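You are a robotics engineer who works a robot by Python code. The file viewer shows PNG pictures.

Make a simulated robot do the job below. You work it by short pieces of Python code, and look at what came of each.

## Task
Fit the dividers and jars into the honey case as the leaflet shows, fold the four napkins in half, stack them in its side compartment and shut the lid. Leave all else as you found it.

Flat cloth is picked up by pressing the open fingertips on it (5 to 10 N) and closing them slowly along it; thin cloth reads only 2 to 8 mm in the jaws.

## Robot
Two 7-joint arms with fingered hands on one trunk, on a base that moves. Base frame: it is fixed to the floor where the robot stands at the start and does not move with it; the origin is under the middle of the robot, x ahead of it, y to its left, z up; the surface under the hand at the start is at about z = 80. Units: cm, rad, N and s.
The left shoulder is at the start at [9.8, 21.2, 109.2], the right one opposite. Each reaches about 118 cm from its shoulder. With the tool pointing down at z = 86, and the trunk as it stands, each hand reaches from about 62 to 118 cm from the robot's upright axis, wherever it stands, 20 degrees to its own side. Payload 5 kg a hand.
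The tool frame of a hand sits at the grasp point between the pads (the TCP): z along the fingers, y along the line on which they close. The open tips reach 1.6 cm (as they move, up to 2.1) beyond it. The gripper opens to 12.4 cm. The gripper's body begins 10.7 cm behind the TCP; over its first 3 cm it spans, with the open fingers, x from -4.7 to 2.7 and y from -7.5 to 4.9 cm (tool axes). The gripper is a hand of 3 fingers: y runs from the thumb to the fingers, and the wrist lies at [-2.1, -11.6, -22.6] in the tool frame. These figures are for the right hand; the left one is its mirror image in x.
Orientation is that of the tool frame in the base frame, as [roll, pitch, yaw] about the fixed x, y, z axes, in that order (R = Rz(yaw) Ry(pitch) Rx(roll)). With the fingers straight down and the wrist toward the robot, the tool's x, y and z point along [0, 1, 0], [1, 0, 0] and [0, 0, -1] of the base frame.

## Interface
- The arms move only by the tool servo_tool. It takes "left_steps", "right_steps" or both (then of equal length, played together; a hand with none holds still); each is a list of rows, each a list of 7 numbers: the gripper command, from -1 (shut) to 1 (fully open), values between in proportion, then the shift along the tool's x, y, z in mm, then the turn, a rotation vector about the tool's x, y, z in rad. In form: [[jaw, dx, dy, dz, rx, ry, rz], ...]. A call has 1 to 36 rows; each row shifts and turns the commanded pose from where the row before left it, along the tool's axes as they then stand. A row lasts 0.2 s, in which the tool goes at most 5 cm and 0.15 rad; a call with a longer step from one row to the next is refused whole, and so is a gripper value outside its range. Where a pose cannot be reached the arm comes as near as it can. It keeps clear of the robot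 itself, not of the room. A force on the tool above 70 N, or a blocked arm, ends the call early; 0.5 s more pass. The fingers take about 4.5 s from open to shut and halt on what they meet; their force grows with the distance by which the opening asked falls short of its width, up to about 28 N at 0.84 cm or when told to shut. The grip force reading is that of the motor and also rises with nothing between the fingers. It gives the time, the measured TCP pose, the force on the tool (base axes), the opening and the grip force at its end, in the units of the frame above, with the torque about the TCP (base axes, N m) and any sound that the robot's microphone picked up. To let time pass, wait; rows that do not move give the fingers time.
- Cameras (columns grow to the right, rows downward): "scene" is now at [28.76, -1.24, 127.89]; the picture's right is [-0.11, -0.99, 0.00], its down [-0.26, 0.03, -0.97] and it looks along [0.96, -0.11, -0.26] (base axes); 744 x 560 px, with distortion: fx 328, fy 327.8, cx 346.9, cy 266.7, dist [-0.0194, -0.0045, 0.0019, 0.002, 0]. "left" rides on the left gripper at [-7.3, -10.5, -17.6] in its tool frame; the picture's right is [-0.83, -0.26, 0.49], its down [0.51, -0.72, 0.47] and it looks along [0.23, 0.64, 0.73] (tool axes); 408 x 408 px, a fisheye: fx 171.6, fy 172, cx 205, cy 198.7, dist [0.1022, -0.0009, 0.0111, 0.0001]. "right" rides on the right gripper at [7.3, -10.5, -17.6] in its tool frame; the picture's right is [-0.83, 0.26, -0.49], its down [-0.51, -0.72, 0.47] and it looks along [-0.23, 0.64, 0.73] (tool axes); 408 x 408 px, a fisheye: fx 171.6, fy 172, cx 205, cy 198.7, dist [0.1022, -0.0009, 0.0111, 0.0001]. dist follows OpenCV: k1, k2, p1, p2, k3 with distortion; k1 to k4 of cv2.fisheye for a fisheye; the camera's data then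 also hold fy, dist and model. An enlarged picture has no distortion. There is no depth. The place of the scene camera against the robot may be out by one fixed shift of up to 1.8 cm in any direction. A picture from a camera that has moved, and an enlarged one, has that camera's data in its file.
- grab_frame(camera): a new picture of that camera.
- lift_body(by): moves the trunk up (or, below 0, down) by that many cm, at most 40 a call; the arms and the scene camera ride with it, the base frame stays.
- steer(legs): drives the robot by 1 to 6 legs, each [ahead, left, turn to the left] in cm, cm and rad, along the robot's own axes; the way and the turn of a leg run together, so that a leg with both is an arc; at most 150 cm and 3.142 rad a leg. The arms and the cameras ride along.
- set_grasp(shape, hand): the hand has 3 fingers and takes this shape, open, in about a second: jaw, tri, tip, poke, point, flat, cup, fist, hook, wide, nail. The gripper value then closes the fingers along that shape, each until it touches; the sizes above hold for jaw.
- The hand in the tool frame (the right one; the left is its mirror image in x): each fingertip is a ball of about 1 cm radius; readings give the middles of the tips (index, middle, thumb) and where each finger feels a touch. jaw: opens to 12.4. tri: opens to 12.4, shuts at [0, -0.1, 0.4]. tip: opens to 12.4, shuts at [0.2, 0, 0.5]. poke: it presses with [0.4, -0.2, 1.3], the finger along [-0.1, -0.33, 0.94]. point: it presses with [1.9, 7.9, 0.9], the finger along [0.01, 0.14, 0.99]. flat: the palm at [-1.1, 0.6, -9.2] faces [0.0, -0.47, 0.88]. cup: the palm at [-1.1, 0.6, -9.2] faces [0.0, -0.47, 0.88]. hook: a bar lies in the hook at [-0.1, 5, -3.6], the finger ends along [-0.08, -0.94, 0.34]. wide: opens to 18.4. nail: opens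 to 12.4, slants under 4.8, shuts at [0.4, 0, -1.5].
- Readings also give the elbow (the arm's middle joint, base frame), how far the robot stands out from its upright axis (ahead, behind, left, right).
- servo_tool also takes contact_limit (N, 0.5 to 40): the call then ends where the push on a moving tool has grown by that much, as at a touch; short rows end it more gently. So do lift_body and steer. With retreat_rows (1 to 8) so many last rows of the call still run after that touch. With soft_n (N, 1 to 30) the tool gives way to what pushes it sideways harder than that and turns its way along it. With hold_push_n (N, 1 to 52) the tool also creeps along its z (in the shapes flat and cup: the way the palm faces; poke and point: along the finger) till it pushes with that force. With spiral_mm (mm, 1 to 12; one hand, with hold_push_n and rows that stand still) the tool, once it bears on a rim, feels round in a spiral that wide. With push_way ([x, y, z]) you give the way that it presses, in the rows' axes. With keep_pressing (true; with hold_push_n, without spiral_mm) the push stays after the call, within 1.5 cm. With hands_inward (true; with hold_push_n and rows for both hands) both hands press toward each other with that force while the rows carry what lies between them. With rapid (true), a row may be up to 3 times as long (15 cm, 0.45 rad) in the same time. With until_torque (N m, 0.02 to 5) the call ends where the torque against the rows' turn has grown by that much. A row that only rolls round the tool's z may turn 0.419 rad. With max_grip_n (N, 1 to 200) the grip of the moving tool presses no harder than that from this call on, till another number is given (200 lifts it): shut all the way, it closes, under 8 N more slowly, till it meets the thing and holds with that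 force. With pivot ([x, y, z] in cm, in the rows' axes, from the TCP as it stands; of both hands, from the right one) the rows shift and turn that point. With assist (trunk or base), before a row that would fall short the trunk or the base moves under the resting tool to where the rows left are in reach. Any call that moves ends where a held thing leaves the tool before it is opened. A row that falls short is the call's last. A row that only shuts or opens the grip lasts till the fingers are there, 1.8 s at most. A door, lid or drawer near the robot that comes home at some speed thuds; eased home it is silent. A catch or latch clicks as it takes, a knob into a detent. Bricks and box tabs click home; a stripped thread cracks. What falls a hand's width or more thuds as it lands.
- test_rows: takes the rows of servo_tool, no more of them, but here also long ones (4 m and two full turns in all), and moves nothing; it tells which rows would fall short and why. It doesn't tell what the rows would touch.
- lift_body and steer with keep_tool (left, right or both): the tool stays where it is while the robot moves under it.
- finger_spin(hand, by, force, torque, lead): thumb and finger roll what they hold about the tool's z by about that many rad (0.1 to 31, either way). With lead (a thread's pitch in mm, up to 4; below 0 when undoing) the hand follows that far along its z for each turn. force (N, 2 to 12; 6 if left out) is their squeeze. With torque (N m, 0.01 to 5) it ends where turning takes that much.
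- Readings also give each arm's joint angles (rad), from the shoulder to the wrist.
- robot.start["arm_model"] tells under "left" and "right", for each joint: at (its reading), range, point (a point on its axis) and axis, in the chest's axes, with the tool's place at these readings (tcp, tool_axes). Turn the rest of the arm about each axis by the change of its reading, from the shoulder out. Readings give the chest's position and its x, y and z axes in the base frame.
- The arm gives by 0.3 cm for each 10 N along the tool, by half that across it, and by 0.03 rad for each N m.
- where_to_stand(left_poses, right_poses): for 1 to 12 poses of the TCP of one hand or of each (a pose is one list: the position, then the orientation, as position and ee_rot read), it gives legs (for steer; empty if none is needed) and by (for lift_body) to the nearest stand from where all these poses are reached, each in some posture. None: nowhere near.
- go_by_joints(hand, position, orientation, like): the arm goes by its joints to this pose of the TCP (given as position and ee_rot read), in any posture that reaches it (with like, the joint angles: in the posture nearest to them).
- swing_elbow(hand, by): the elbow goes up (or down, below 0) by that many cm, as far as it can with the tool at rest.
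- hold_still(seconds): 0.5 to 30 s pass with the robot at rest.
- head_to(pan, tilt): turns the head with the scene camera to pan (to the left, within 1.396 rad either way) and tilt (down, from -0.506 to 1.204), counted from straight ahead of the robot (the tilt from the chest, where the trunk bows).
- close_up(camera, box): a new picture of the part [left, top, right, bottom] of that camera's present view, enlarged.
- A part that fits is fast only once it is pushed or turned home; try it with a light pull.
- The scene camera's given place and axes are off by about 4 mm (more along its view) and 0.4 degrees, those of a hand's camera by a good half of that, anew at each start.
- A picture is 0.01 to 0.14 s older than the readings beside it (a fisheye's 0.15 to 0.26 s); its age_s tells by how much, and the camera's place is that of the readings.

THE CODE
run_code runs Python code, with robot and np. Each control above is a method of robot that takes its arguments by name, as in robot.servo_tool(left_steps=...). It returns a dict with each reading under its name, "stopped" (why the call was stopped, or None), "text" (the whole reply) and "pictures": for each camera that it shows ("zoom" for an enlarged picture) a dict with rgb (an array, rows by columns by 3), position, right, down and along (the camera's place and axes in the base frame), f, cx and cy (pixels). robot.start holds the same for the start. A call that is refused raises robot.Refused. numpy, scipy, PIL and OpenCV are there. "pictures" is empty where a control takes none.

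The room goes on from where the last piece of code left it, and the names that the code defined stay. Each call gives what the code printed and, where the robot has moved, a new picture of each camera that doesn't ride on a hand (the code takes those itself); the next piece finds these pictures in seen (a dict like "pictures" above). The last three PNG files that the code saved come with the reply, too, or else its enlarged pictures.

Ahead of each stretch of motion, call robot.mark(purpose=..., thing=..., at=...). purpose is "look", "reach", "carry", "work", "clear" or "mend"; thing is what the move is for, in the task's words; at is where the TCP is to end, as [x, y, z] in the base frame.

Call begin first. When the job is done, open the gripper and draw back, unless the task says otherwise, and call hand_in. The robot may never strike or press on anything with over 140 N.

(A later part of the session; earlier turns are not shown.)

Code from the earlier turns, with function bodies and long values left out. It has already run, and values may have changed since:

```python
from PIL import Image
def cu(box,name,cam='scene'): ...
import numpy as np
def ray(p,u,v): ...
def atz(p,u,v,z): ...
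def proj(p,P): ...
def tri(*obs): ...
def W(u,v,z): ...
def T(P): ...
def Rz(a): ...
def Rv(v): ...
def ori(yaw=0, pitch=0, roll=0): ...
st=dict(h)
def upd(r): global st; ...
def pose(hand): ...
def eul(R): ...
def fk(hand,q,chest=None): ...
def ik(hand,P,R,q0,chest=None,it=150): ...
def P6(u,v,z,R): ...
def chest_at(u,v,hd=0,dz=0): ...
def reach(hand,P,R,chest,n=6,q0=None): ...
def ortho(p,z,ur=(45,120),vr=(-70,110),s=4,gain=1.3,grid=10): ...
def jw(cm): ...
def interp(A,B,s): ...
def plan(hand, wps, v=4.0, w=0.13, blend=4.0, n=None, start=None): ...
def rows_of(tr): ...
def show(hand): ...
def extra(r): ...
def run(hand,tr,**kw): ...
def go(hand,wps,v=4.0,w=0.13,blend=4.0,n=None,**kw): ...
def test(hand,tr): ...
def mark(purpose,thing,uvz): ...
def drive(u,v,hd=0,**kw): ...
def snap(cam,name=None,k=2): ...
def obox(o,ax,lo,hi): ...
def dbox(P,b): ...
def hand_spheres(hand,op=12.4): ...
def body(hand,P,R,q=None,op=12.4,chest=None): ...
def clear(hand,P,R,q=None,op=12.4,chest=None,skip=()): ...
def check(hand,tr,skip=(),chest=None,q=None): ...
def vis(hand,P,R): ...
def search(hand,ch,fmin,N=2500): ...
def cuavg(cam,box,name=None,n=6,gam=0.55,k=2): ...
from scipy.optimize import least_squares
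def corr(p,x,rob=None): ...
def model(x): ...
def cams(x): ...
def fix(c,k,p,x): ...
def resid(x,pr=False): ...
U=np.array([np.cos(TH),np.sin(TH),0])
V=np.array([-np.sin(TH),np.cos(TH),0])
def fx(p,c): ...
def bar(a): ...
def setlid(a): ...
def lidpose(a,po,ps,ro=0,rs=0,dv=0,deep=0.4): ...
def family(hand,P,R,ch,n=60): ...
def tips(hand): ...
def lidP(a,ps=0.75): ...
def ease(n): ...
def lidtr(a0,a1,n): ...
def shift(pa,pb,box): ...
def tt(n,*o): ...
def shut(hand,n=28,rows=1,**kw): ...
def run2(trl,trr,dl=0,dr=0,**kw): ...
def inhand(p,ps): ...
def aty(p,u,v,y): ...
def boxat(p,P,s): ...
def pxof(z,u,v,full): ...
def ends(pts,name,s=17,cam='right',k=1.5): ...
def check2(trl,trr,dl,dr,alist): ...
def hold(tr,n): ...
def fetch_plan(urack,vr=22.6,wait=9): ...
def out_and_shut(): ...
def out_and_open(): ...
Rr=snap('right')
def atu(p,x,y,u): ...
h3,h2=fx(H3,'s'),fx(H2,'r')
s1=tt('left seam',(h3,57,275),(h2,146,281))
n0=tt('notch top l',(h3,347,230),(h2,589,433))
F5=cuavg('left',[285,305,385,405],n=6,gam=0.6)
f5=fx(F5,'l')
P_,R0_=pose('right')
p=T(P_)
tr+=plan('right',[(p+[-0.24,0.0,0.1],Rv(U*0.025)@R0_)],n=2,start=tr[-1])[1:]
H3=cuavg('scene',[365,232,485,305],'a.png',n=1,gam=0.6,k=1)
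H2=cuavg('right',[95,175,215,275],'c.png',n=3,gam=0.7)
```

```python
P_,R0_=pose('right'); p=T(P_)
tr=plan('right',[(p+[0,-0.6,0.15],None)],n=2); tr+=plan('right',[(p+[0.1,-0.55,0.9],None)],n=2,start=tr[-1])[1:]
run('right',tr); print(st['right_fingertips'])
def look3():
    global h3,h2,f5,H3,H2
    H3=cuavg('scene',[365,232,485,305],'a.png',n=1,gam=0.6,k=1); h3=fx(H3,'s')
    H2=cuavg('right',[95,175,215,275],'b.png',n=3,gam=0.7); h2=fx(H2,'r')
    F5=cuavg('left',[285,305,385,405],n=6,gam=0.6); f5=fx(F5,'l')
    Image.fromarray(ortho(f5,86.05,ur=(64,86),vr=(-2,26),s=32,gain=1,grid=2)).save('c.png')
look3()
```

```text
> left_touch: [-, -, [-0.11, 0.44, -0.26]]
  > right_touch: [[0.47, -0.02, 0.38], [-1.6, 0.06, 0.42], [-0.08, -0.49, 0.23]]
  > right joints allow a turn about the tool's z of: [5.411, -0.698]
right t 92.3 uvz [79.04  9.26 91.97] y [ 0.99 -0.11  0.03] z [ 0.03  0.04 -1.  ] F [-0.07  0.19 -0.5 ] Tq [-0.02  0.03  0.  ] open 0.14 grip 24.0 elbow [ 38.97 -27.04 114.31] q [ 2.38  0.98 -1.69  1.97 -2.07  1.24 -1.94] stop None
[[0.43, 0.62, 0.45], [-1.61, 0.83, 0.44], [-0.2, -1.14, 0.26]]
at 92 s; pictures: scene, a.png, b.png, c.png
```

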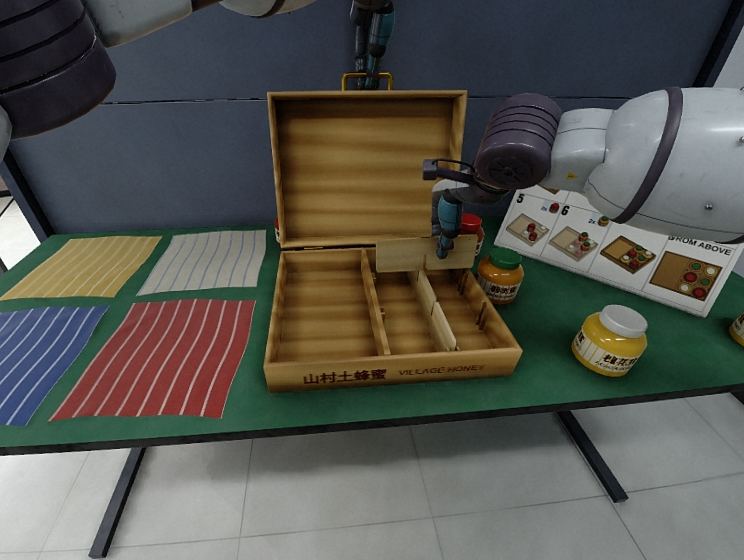

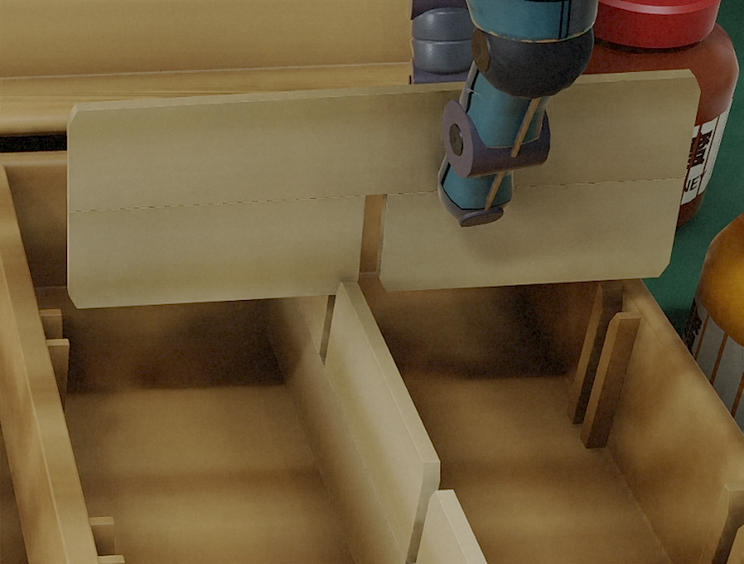

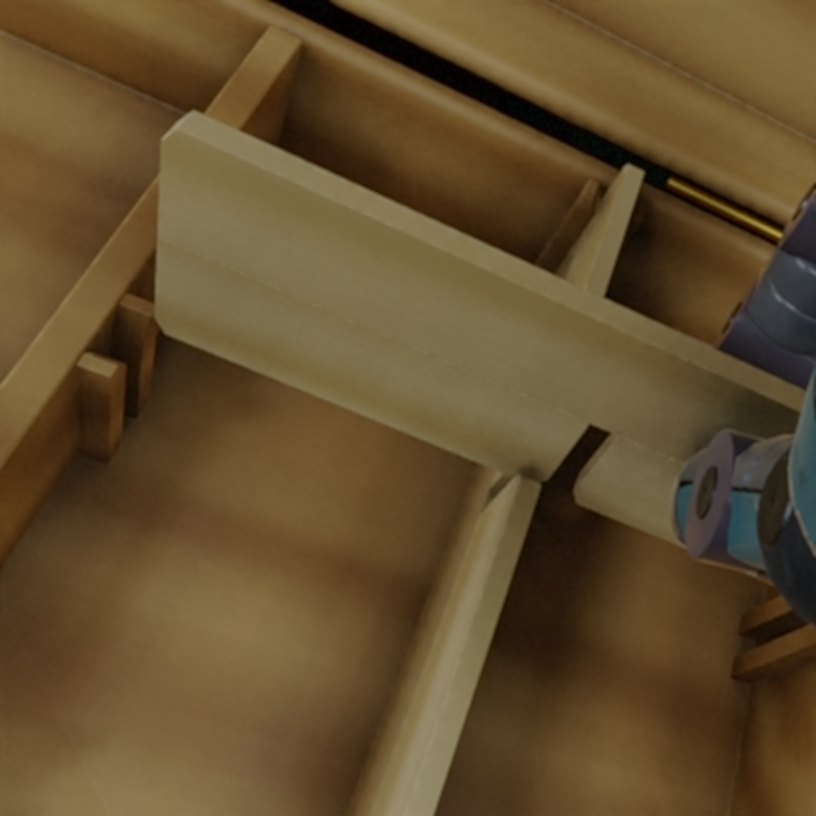

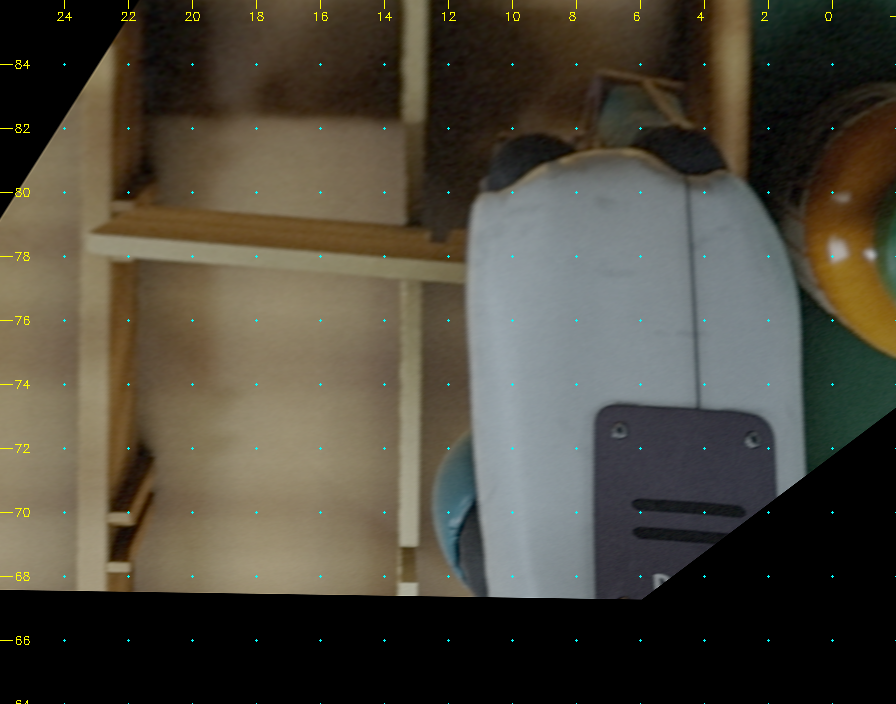

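```python
def plate_pts(d):
    L,H,cx_,cz,nw=d; h=L/2
    return dict(llow=(h-cx_,0),lup=(h,cz),lseam=(h,H/2),ltop=(h,H-cz),ltop2=(h-cx_,H),ntl=(nw/2,H/2),ntr=(-nw/2,H/2),nrl=(-nw/2-cx_,0),nll=(nw/2+cx_,0),rlow=(-h+cx_,0),rup=(-h,cz),rseam=(-h,H/2),rtop=(-h,H-cz),rtop2=(-h+cx_,H))
DIM=np.array([18.85,7.35,0.28,0.52,0.66])
def fitplate(sc,hc,po,co,x0p,freedim=True,pr=True):
    # po: name:(scene px or None, hand px or None); co: name:(z,sz,scene px,hand px)
    cn=list(co); c0=np.array([T(atz(sc,*co[n][2],co[n][0])) for n in cn])
    def un(x): return x[:3],Rv(x[3:6]),x[6:11],corr(hc,x[11:17]),x[17:].reshape(-1,3)
    def PP(x,n):
        t,R,d,_,_=un(x); a,b=plate_pts(d)[n]; return t+R@[0,a,b]
    def res(x):
        t,R,d,h,C=un(x); r=[]
        for n,(s,hh) in po.items():
            P=W(*PP(x,n))
            if s: r+=list((proj(sc,[P])[0]-s)/1.0)
            if hh: r+=list((proj(h,[P])[0]-hh)/1.5)
        for n,c in zip(cn,C):
            z,sz,s,hh=co[n]; r+=list((proj(sc,[W(*c)])[0]-s)/1.0)+[(c[2]-z)/sz]
            if hh: r+=list((proj(h,[W(*c)])[0]-hh)/1.5)
        return np.r_[r,(d-DIM)/(np.array([.1,.1,.05,.05,.05]) if freedim else 0.005),x[11:17]/[.5,.5,.5,.012,.012,.012]]
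    s=least_squares(res,np.r_[x0p,0,0,0,DIM,np.zeros(6),c0.ravel()],loss='soft_l1'); x=s.x; t,R,d,h,C=un(x)
    sd=np.sqrt(np.diag(np.linalg.inv(s.jac.T@s.jac)))
    print('rms',np.sqrt((s.fun**2).mean()).round(2),'t',t,'rot(about u,v,z)',np.round(x[3:6],3).tolist(),'sd',np.round(sd[:6],3).tolist(),'dim',d,'cam',np.round(x[11:17],3).tolist())
    for n in('llow','lup','rlow','rup'): print('  ',n,PP(x,n))
    for n,c in zip(cn,C): print('  ',n,c)
    return t,x[3:6],d,dict(zip(cn,C)),h
po=dict(llow=((76,308),(165,334)),lup=((67,294),(155,315)),lseam=((68,211),(156,240)),ltop=((67,122),(161,139)),ltop2=((76,110),(178,126)),ntl=((366,195),(587,423)),ntr=((387,193),(610,433)),nrl=((387,290),(576,503)),rlow=((658,277),None),rup=((668,262),None),rseam=((685,179),None),rtop=((700,90),None),rtop2=((693,76),None))
co=dict(GL1=(86.05,.03,(68,345),(110,377)),GL2=(86.05,.03,(61,309),(153,305)),part=(86.15,.15,(7,167),(302,41)),longl=(87.8,.15,(341,282),(517,474)),longr=(87.8,.15,(355,282),(542,485)),GR1b=(80.45,.15,(581,447),(735,678)),GR2b=(80.45,.15,(567,423),(742,637)),
 GR1=(86.05,.03,(619,319),None),GR1w=(86.05,.03,(640,318),None),GL1w=(86.05,.03,(46,346),None),GR2=(86.05,.03,(601,286),None))
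fit=fitplate(h3,h2,po,co,[78.3,11.6,86.8])
```

```text
rms 1.61 t [78.31 11.43 86.97] rot(about u,v,z) [-0.046, 0.078, -0.062] sd [0.107, 0.046, 0.085, 0.004, 0.012, 0.006] dim [18.93  7.    0.27  0.5   0.64] cam [1.044, -0.04, -0.012, -0.006, -0.022, -0.004]
   llow [78.86 20.6  86.53]
   lup [78.91 20.89 87.02]
   rlow [77.76  2.27 87.42]
   rup [77.78  2.01 87.93]
   GL1 [77.63 21.09 86.05]
   GL2 [79.49 21.17 86.05]
   part [87.74 21.6  86.22]
   longl [78.19 12.44 87.52]
   longr [78.21 11.89 87.46]
   GR1b [77.55  3.38 80.61]
   GR2b [78.74  3.42 80.67]
   GR1 [77.42  3.37 86.05]
   GR1w [77.42  2.68 86.05]
   GL1w [77.58 21.75 86.05]
   GR2 [79.21  3.26 86.05]
at 92 s; pictures: none, as the robot has not moved
```

```python
P_,R0_=pose('right'); p=T(P_); R_=Rz(0.052)@R0_
mark('carry','short divider',p+[0,0.7,-6.5])
tr=plan('right',[(p+[-0.03,0.66,0],R_)],n=3); tr+=plan('right',[(p+[-0.03,0.72,-0.95],R_)],n=3,start=tr[-1])[1:]
run('right',tr,contact_limit=4); print(st['right_fingertips']); look3()
```

```text
> left_touch: [-, -, [-0.09, 0.54, -0.27]]
  > right_touch: [[0.84, 0.03, 0.35], [-1.72, 0.33, 0.33], [-0.13, -0.37, 0.42]]
  > right joints allow a turn about the tool's z of: [5.411, -0.698]
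right t 94.6 uvz [79.1  10.06 91.  ] y [ 1.   -0.06  0.02] z [ 0.02  0.04 -1.  ] F [-0.47 -0.18 -0.1 ] Tq [0.01 0.   0.04] open 0.03 grip 23.6 elbow [ 39.27 -26.94 113.8 ] q [ 2.36  0.97 -1.69  1.96 -2.07  1.21 -1.97] stop None
[[1.03, 0.57, 0.48], [-1.64, 1.02, 0.45], [-0.22, -1.15, 0.29]]
at 95 s; pictures: scene, a.png, b.png, c.png
```

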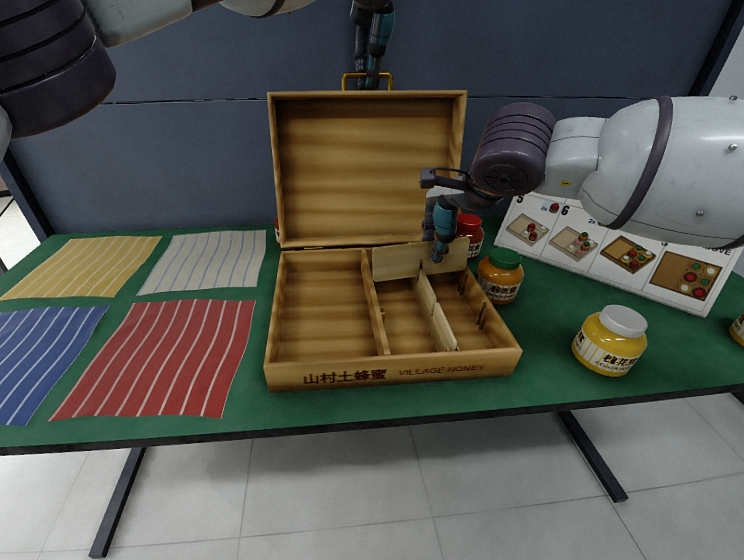

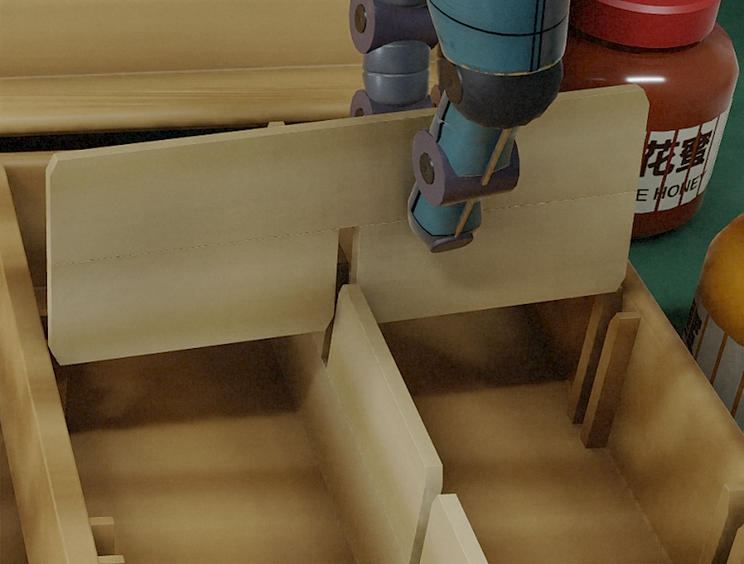

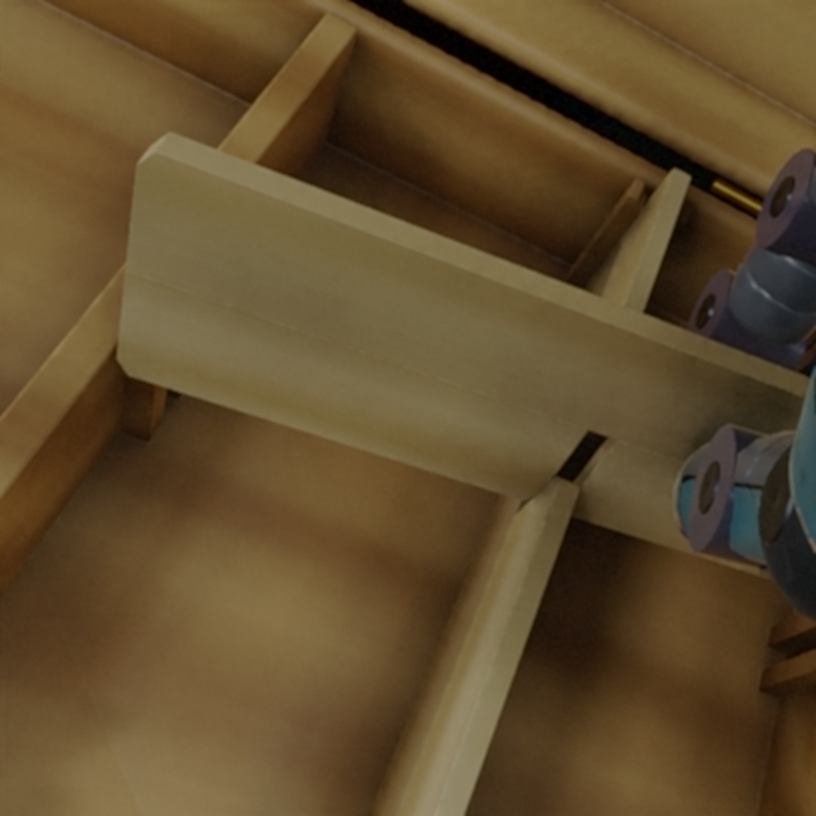

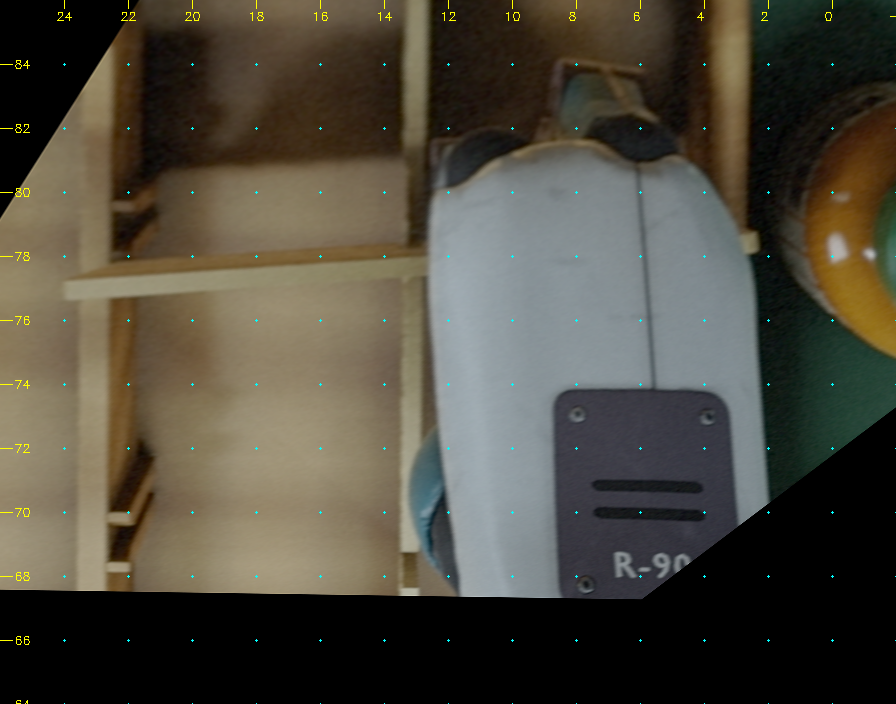

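```python
DIM=np.array([18.88,7.25,0.28,0.5,0.65])
po=dict(llow=((60,365),(128,376)),lup=((49,350),(117,357)),lseam=((49,264),(125,273)),ltop=((45,169),(136,164)),ltop2=((55,157),(152,153)),ntl=((339,229),(587,430)),ntr=((360,227),(610,438)),rlow=((616,292),None),rup=((625,277),None),rseam=((636,191),None),rtop=((649,102),None),rtop2=((641,89),None))
co=dict(part=(86.15,.15,(7,167),(356,31)),longl=(87.8,.15,(343,285),(557,476)),longr=(87.8,.15,(357,285),(579,487)),GR1b=(80.45,.15,(581,447),(762,691)),GR2b=(80.45,.15,(567,423),(770,648)),GL1b=(80.45,.15,(64,421),(150,440)),
 GR1=(86.05,.03,(619,319),None),GR1w=(86.05,.03,(640,318),None))
fit=fitplate(h3,h2,po,co,[78.3,12.2,86.])
```

```text
rms 2.59 t [78.04 12.17 85.83] rot(about u,v,z) [-0.04, 0.141, 0.071] sd [0.14, 0.057, 0.113, 0.004, 0.011, 0.006] dim [18.96  7.09  0.27  0.49  0.59] cam [0.759, -0.059, 0.054, -0.006, -0.006, 0.001]
   llow [77.36 21.35 85.5 ]
   lup [77.41 21.64 85.98]
   rlow [78.72  2.98 86.15]
   rup [78.81  2.74 86.65]
   part [87.95 21.55 86.1 ]
   longl [78.09 12.45 87.47]
   longr [78.1  11.91 87.44]
   GR1b [77.63  3.36 80.54]
   GR2b [78.86  3.39 80.57]
   GL1b [77.54 20.98 82.95]
   GR1 [77.42  3.37 86.05]
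   GR1w [77.41  2.68 86.05]
at 95 s; pictures: none, as the robot has not moved
```

```python
co.pop('GL1b'); fit=fitplate(h3,h2,po,co,[78.3,12.2,86.])
F5=cuavg('left',[290,315,350,375],'a.png',n=6,gam=0.6); f5=fx(F5,'l'); print(T(f5['position']))
```

```text
rms 1.18 t [77.95 12.19 85.88] rot(about u,v,z) [-0.039, 0.145, 0.074] sd [0.149, 0.061, 0.119, 0.004, 0.011, 0.006] dim [18.95  7.08  0.27  0.5   0.6 ] cam [0.783, -0.135, 0.036, -0.01, -0.009, -0.003]
   llow [77.25 21.36 85.57]
   lup [77.3  21.65 86.05]
   rlow [78.66  3.01 86.2 ]
   rup [78.75  2.77 86.69]
   part [87.81 21.58 86.18]
   longl [78.01 12.47 87.53]
   longr [78.01 11.94 87.49]
   GR1b [77.53  3.41 80.63]
   GR2b [78.75  3.44 80.66]
   GR1 [77.42  3.37 86.05]
   GR1w [77.41  2.68 86.05]
[ 87.43  13.7  133.76]
at 95 s; pictures: a.png
```

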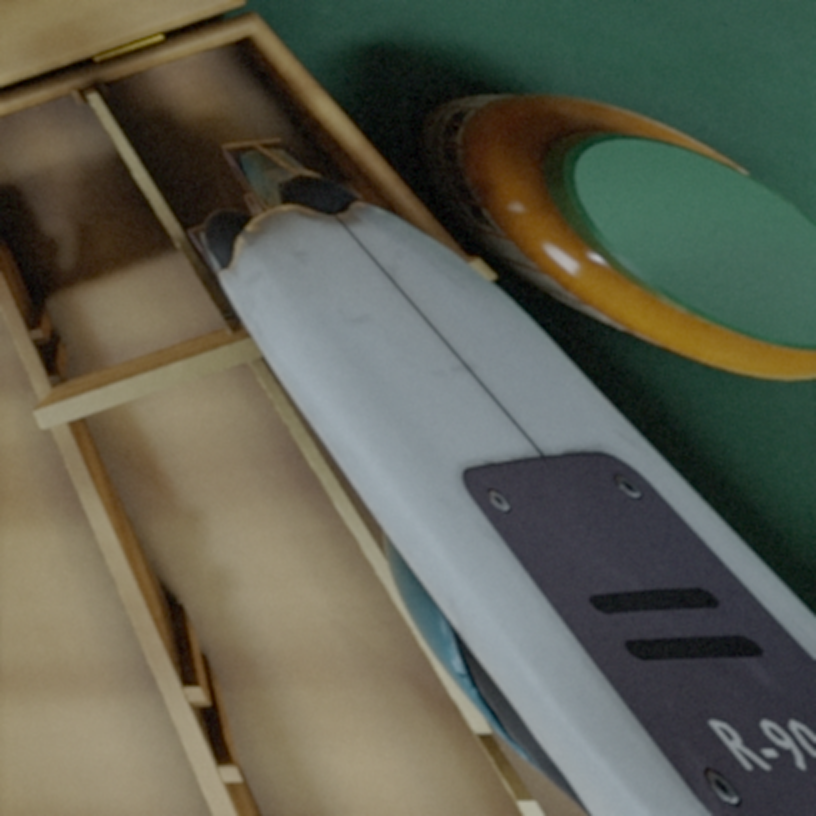

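```python
P_,R0_=pose('right'); p=T(P_); R_=Rz(-0.088)@Rv(-V*0.11)@R0_
mark('mend','short divider',p+[-0.25,0,0.8])
tr=plan('right',[(p+[0,-0.05,0.8],None)],n=2); tr+=plan('right',[(p+[-0.25,-0.05,0.8],R_)],n=4,start=tr[-1])[1:]
run('right',tr); print(st['right_fingertips']); look3()
```

```text
> left_touch: [-, -, [-0.1, 0.47, -0.33]]
  > right_touch: [[0.85, -0.07, 0.4], [-1.7, 0.29, 0.38], [-0.06, -0.42, 0.4]]
  > right joints allow a turn about the tool's z of: [5.236, -0.873]
right t 96.1 uvz [78.79 10.   91.74] y [ 0.98 -0.14  0.13] z [ 0.14  0.03 -0.99] F [ 0.09  0.04 -0.2 ] Tq [-0.01  0.03  0.  ] open 0.03 grip 24.3 elbow [ 38.57 -27.39 113.71] q [ 2.38  0.99 -1.71  2.04 -2.22  1.24 -1.8 ] stop None
[[1.03, 0.57, 0.48], [-1.64, 1.02, 0.45], [-0.16, -1.21, 0.32]]
at 96 s; pictures: scene, a.png, b.png, c.png
```

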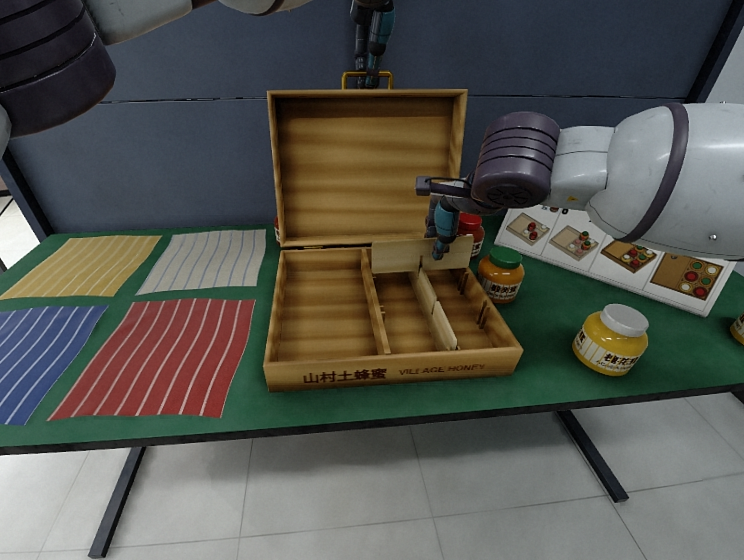

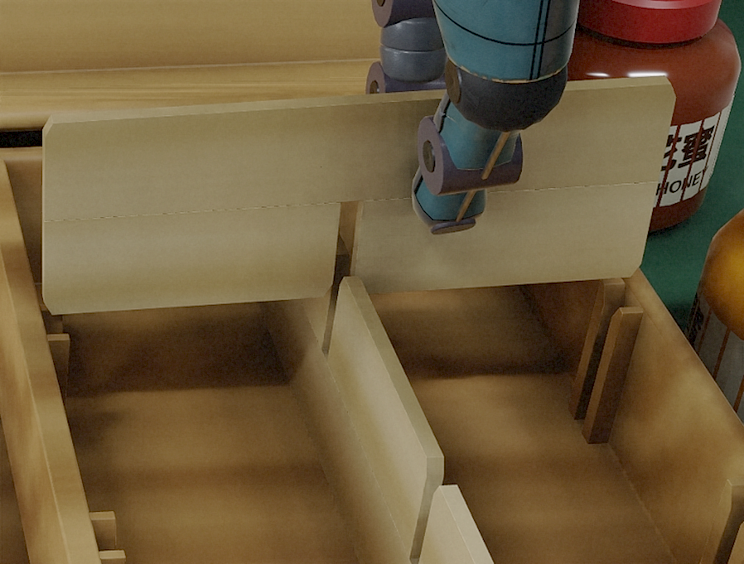

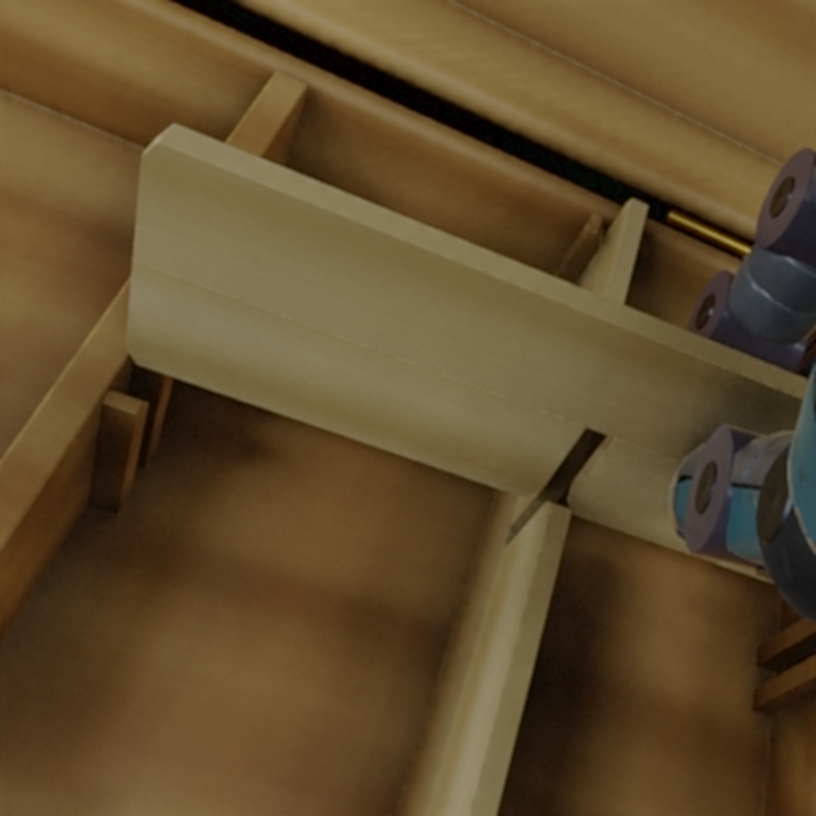

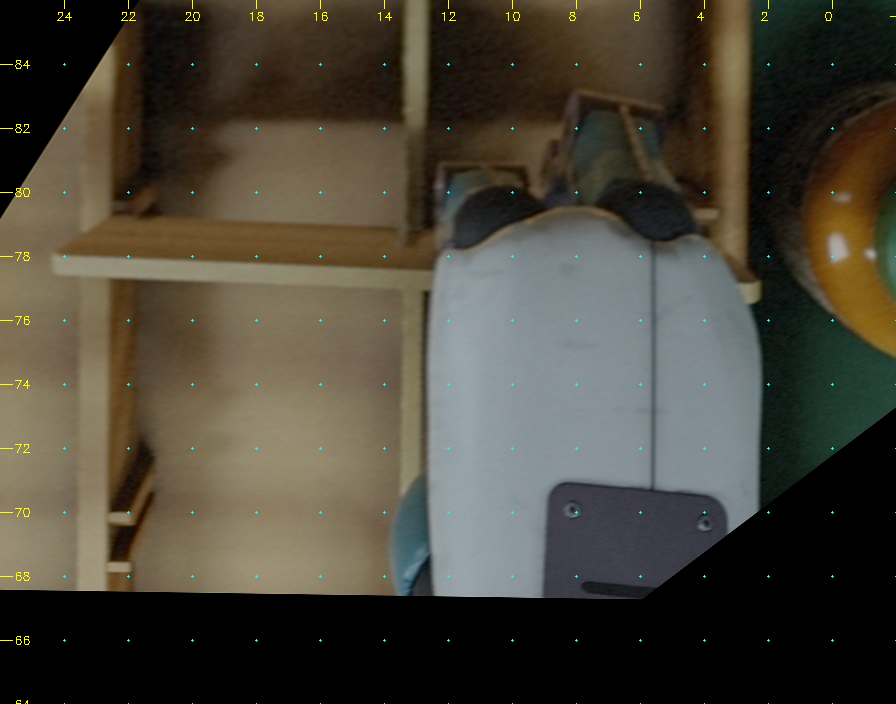

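```python
E1=cuavg('scene',[362,257,392,287],'a.png',n=2,gam=0.6,k=1); E2=cuavg('scene',[450,255,480,285],'b.png',n=2,gam=0.6,k=1); e1,e2=fx(E1,'s'),fx(E2,'s')
print('walls',T(atz(h3,48,341,86.05)),T(atz(h3,643,313,86.05)),'guide in',T(atz(h3,70,340,86.05)),T(atz(h3,622,314,86.05)))
for n,(x,y,u) in dict(llow=(53,314,78.55),lup=(43,300,78.55),rlow=(630,277,78.1),rup=(640,262,78.1)).items(): print(n,atu(h3,x,y,u))
```

```text
walls [77.58 21.7  86.05] [77.42  2.65 86.05] guide in [77.57 21.01 86.05] [77.42  3.34 86.05]
llow [78.55 21.41 86.36]
lup [78.55 21.75 86.92]
rlow [78.1   3.01 86.99]
rup [78.1   2.82 87.56]
at 96 s; pictures: a.png, b.png
```

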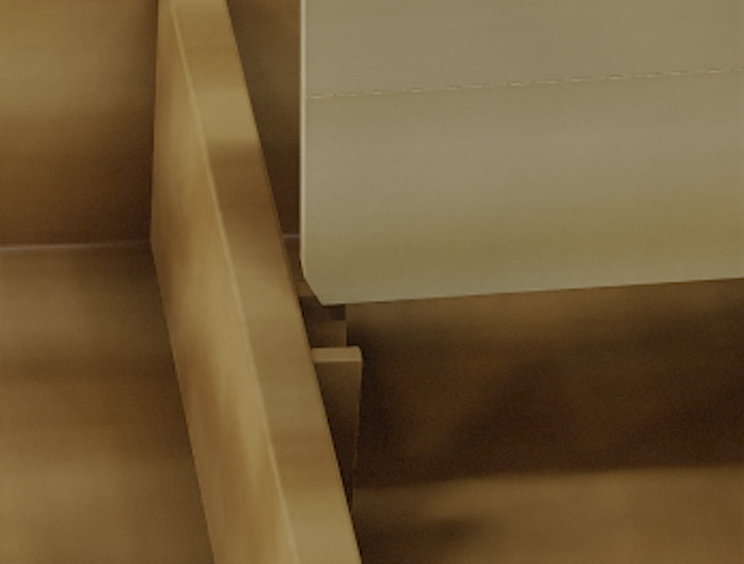

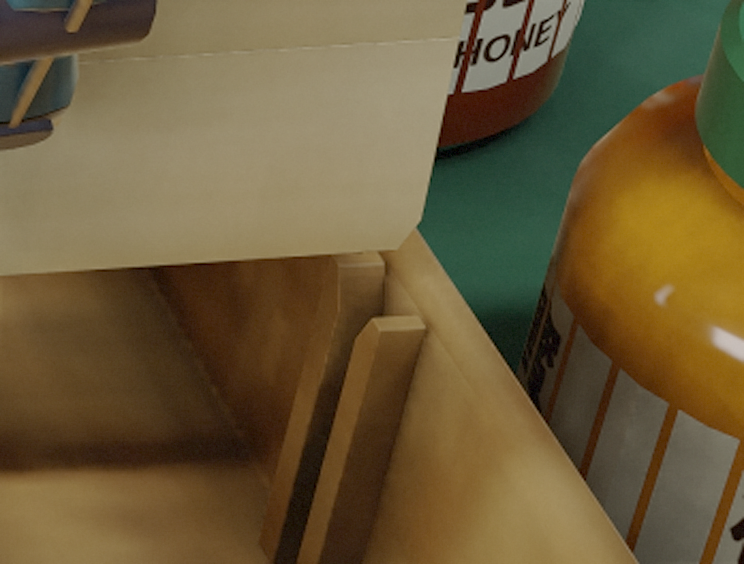

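```python
print('left wall edge',[T(atz(e1,x,y,86.1)) for x,y in[(222,0),(312,348),(360,563)]],'guide',T(atz(e1,361,361,86.05)),T(atz(e1,359,347,86.05)))
print('right',[T(atz(e2,x,y,86.05)) for x,y in[(426,329),(420,316),(384,264),(378,252),(379,331)]])
for du in(0,-0.3): print([atu(e1,304,277,78.55+du),atu(e1,322,304,78.55+du),atu(e1,307,97,78.6+du),atu(e2,420,220,78.1+du),atu(e2,398,249,78.1+du),atu(e2,456,39,78.15+du)])
```

```text
left wall edge [array([86.89, 21.69, 86.1 ]), array([77.86, 21.68, 86.1 ]), array([73.17, 21.78, 86.1 ])] guide [77.57 21.03 86.05] [77.89 21.01 86.05]
right [array([77.43,  2.64, 86.05]), array([77.74,  2.6 , 86.05]), array([79.02,  2.62, 86.05]), array([79.32,  2.59, 86.05]), array([77.44,  3.32, 86.05])]
[array([78.55, 21.73, 86.83]), array([78.55, 21.44, 86.34]), array([78.6 , 21.83, 89.85]), array([78.1 ,  2.78, 87.49]), array([78.1 ,  2.99, 87.  ]), array([78.15,  2.93, 90.53])]
[array([78.25, 21.78, 87.05]), array([78.25, 21.5 , 86.57]), array([78.3 , 21.88, 90.06]), array([77.8 ,  2.95, 87.71]), array([77.8 ,  3.16, 87.22]), array([77.85,  3.11, 90.73])]
at 96 s; pictures: none, as the robot has not moved
```

```python
P_,R0_=pose('right'); p=T(P_); R1_=Rz(0.02)@R0_
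mark('carry','short divider',p+[0,-0.3,-6.3])
tr=plan('right',[(p+[-0.07,-0.1,-0.1],R1_)],n=2)
for d,ro,n in[([-0.07,-0.1,-0.95],0,3),([-0.07,-0.22,-2.0],0.025,4)]:
    tr+=plan('right',[(p+d,Rv(U*ro)@R1_)],n=n,start=tr[-1])[1:]
run('right',tr,contact_limit=4); print(st['right_fingertips']); look3()
```

```text
> left_touch: [-, -, [-0.1, 0.47, -0.25]]
  > right_touch: [[1.24, -0.15, 0.38], [-1.65, 0.22, 0.41], [0.21, -0.51, 0.43]]
  > right joints allow a turn about the tool's z of: [5.236, -0.698]
  > stopped in row 9 (right hand): the force on the tool changed by as much as was asked; the commanded pose now lies on the row's line, as far along as the tool got
right t 98.3 uvz [78.77  9.65 90.52] y [ 0.98 -0.13  0.13] z [ 0.14  0.05 -0.99] F [-0.3 -2.8  1.1] Tq [ 0.01  0.   -0.03] open 0.03 grip 24.2 elbow [ 38.02 -27.91 112.9 ] q [ 2.35  1.01 -1.71  2.04 -2.23  1.2  -1.81] stop stopped in row 9 (right hand): the force on the tool changed by as much as was asked; the commanded pose now lies on the row's line, as far along as the tool got
[[1.29, 0.51, 0.5], [-1.64, 1.02, 0.45], [0.14, -1.23, 0.3]]
at 98 s; pictures: scene, a.png, b.png, c.png
```

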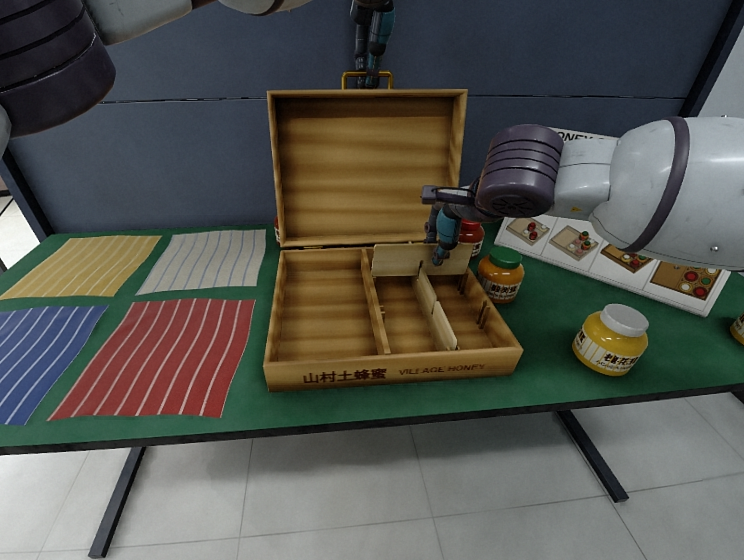

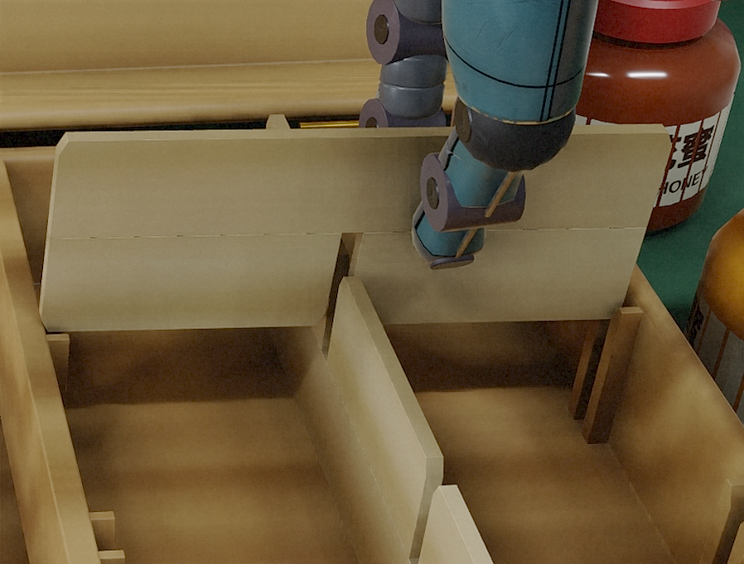

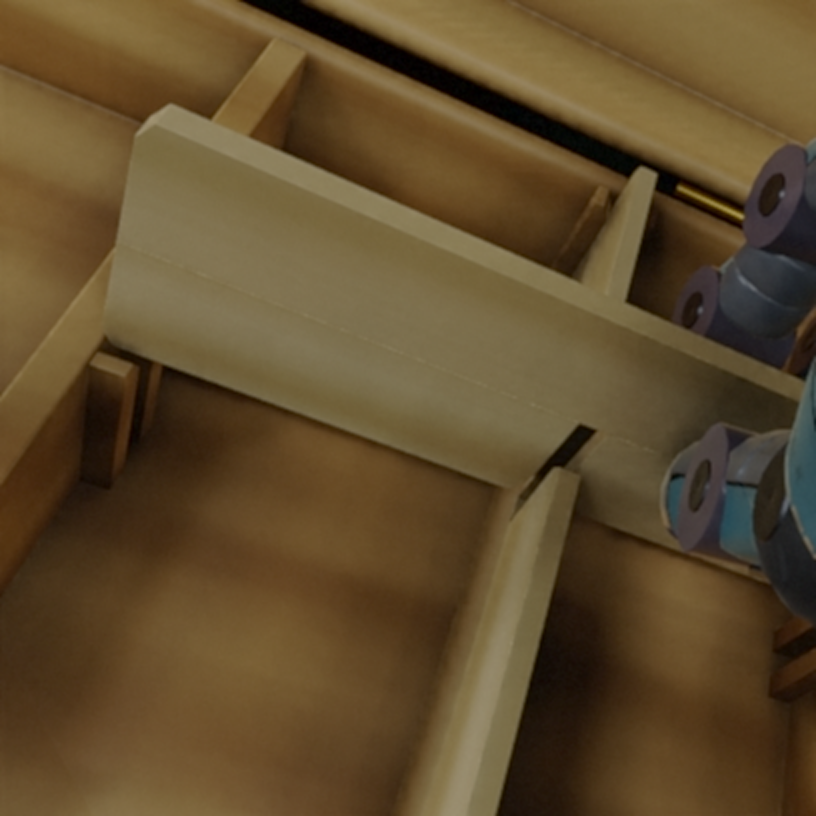

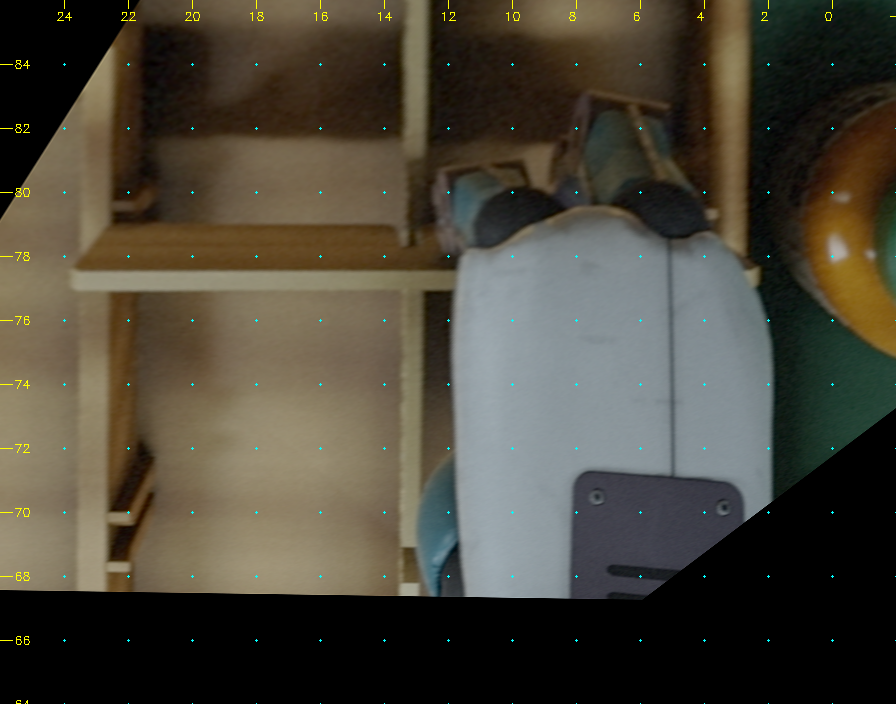

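```python
E1=cuavg('scene',[362,257,392,287],'a.png',n=2,gam=0.6,k=1); E2=cuavg('scene',[450,255,480,285],'b.png',n=2,gam=0.6,k=1); e1,e2=fx(E1,'s'),fx(E2,'s')
f1,=ends([pxof(H2,110,345,Rr)],'c.png',s=12,k=2)
for n,(x,y,u) in dict(llow=(48,332,78.28),lup=(40,316,78.28),lseam=(48,237,78.28),rseam=(646,227,78.12),notch=(352,233,78.2)).items(): print(n,atu(h3,x,y,u))
```

```text
llow [78.28 21.57 85.86]
lup [78.28 21.85 86.5 ]
lseam [78.28 21.75 89.49]
rseam [78.12  2.9  88.88]
notch [78.2  12.29 89.14]
at 98 s; pictures: a.png, b.png, c.png
```

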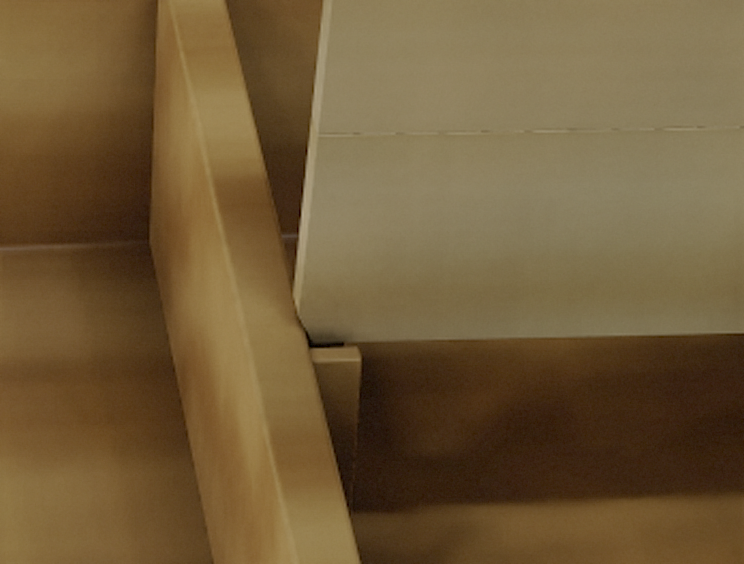

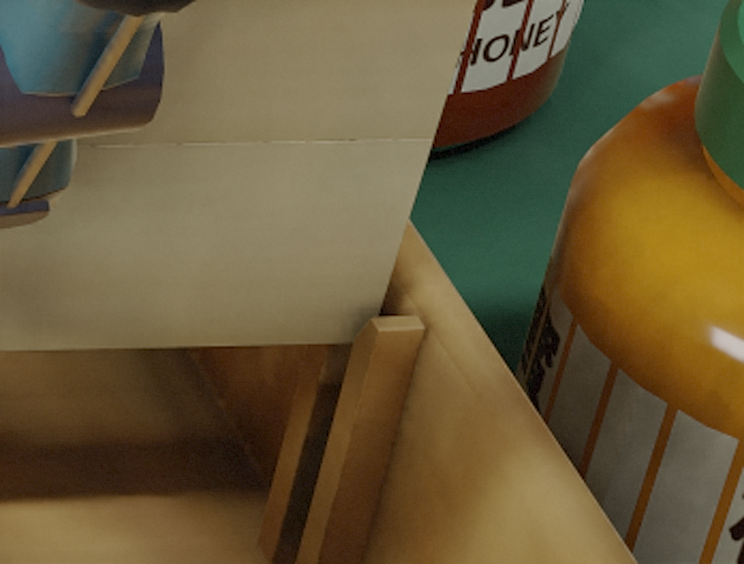

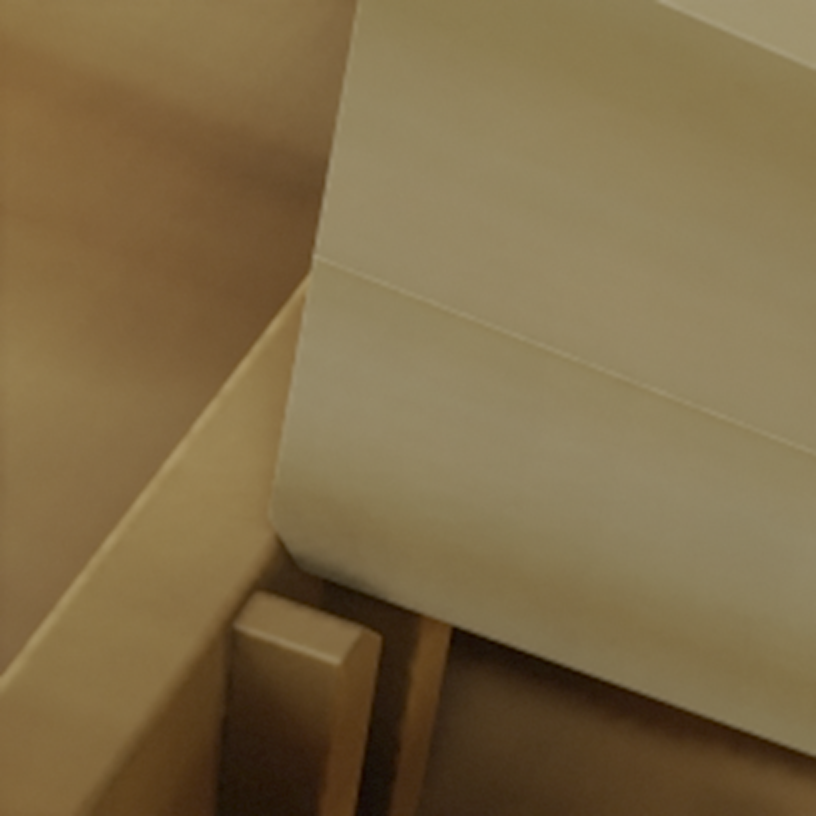

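```python
P_,R0_=pose('right'); p=T(P_)
tr=plan('right',[(p+[0,-0.42,0.1],Rv(-U*0.012)@R0_)],n=2)
for d,ro,n in[([0,-0.36,-0.1],-0.033,2),([0,-0.33,-1.3],-0.033,3)]:
    tr+=plan('right',[(p+d,Rv(U*ro)@R0_)],n=n,start=tr[-1])[1:]
run('right',tr); print(st['right_fingertips']); H3=cuavg('scene',[365,232,485,305],'a.png',n=1,gam=0.6,k=1); h3=fx(H3,'s')
```

```text
> left_touch: [-, -, [-0.1, 0.45, -0.24]]
  > right_touch: [[0.93, -0.07, 0.41], [-1.6, 0.18, 0.48], [0.25, -0.5, 0.47]]
  > right joints allow a turn about the tool's z of: [5.236, -0.698]
right t 100.2 uvz [78.71  9.3  89.26] y [ 0.98 -0.12  0.14] z [ 0.14  0.02 -0.99] F [-0.65 -5.73  1.5 ] Tq [0.07 0.02 0.06] open 0.07 grip 23.9 elbow [ 38.3  -27.84 112.52] q [ 2.34  1.   -1.72  2.05 -2.26  1.21 -1.81] stop None
[[1.05, 0.55, 0.53], [-1.52, 0.88, 0.48], [0.14, -1.23, 0.3]]
at 100 s; pictures: scene, a.png
```

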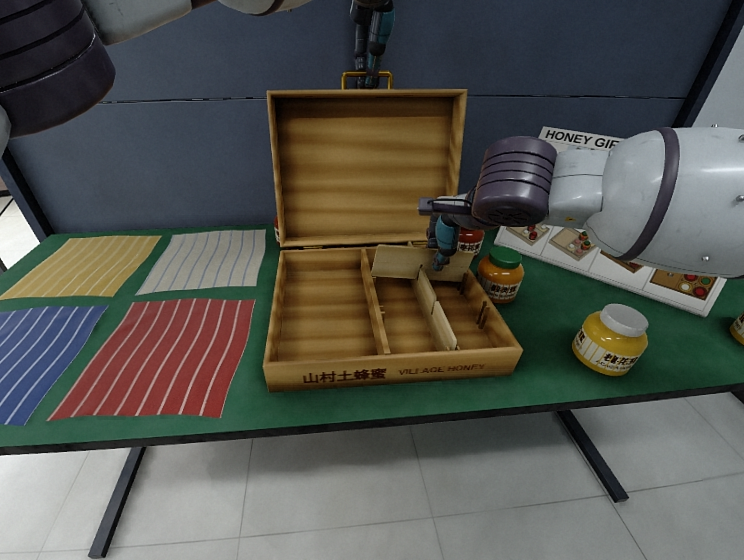

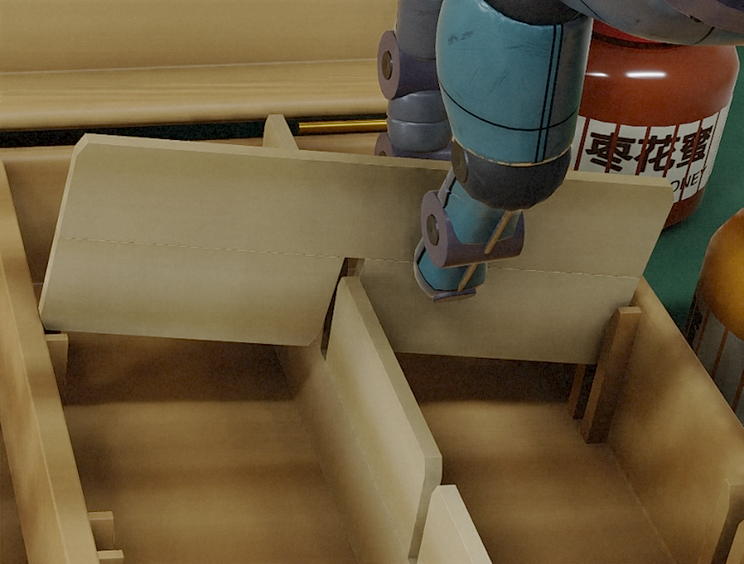

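```python
print([atu(h3,*a) for a in[(50,331,78.28),(57,237,78.28),(642,278,78.12)]])
P_,R0_=pose('right'); p=T(P_)
mark('mend','short divider',p+[0,0,1.4])
tr=[(P_,R0_,-1)]
for d,ro,n in[([0.05,-0.42,0.15],0,2),([0.05,-0.3,0.75],-0.065,2),([0.05,-0.1,1.4],-0.14,2)]:
    tr+=plan('right',[(p+d,Rv(U*ro)@R0_)],n=n,start=tr[-1])[1:]
run('right',tr); print(st['right_fingertips']); look3()
```

```text
[array([78.28, 21.46, 85.9 ]), array([78.28, 21.43, 89.48]), array([78.12,  2.53, 86.91])]
  > left_touch: [-, -, [-0.07, 0.46, -0.31]]
  > right_touch: [[1.19, -0.06, 0.34], [-1.58, 0.04, 0.37], [0.2, -0.49, 0.37]]
  > right joints allow a turn about the tool's z of: [5.236, -0.873]
right t 101.9 uvz [78.81  9.36 90.65] y [ 0.98 -0.1   0.15] z [ 0.14 -0.12 -0.98] F [-0.46  0.36 -0.3 ] Tq [ 0.05 -0.04  0.04] open 0.03 grip 23.6 elbow [ 40.23 -26.13 113.78] q [ 2.38  0.95 -1.74  2.05 -2.29  1.34 -1.85] stop None
[[1.28, 0.55, 0.46], [-1.47, 0.82, 0.37], [0.2, -1.29, 0.36]]
at 102 s; pictures: scene, a.png, b.png, c.png
```

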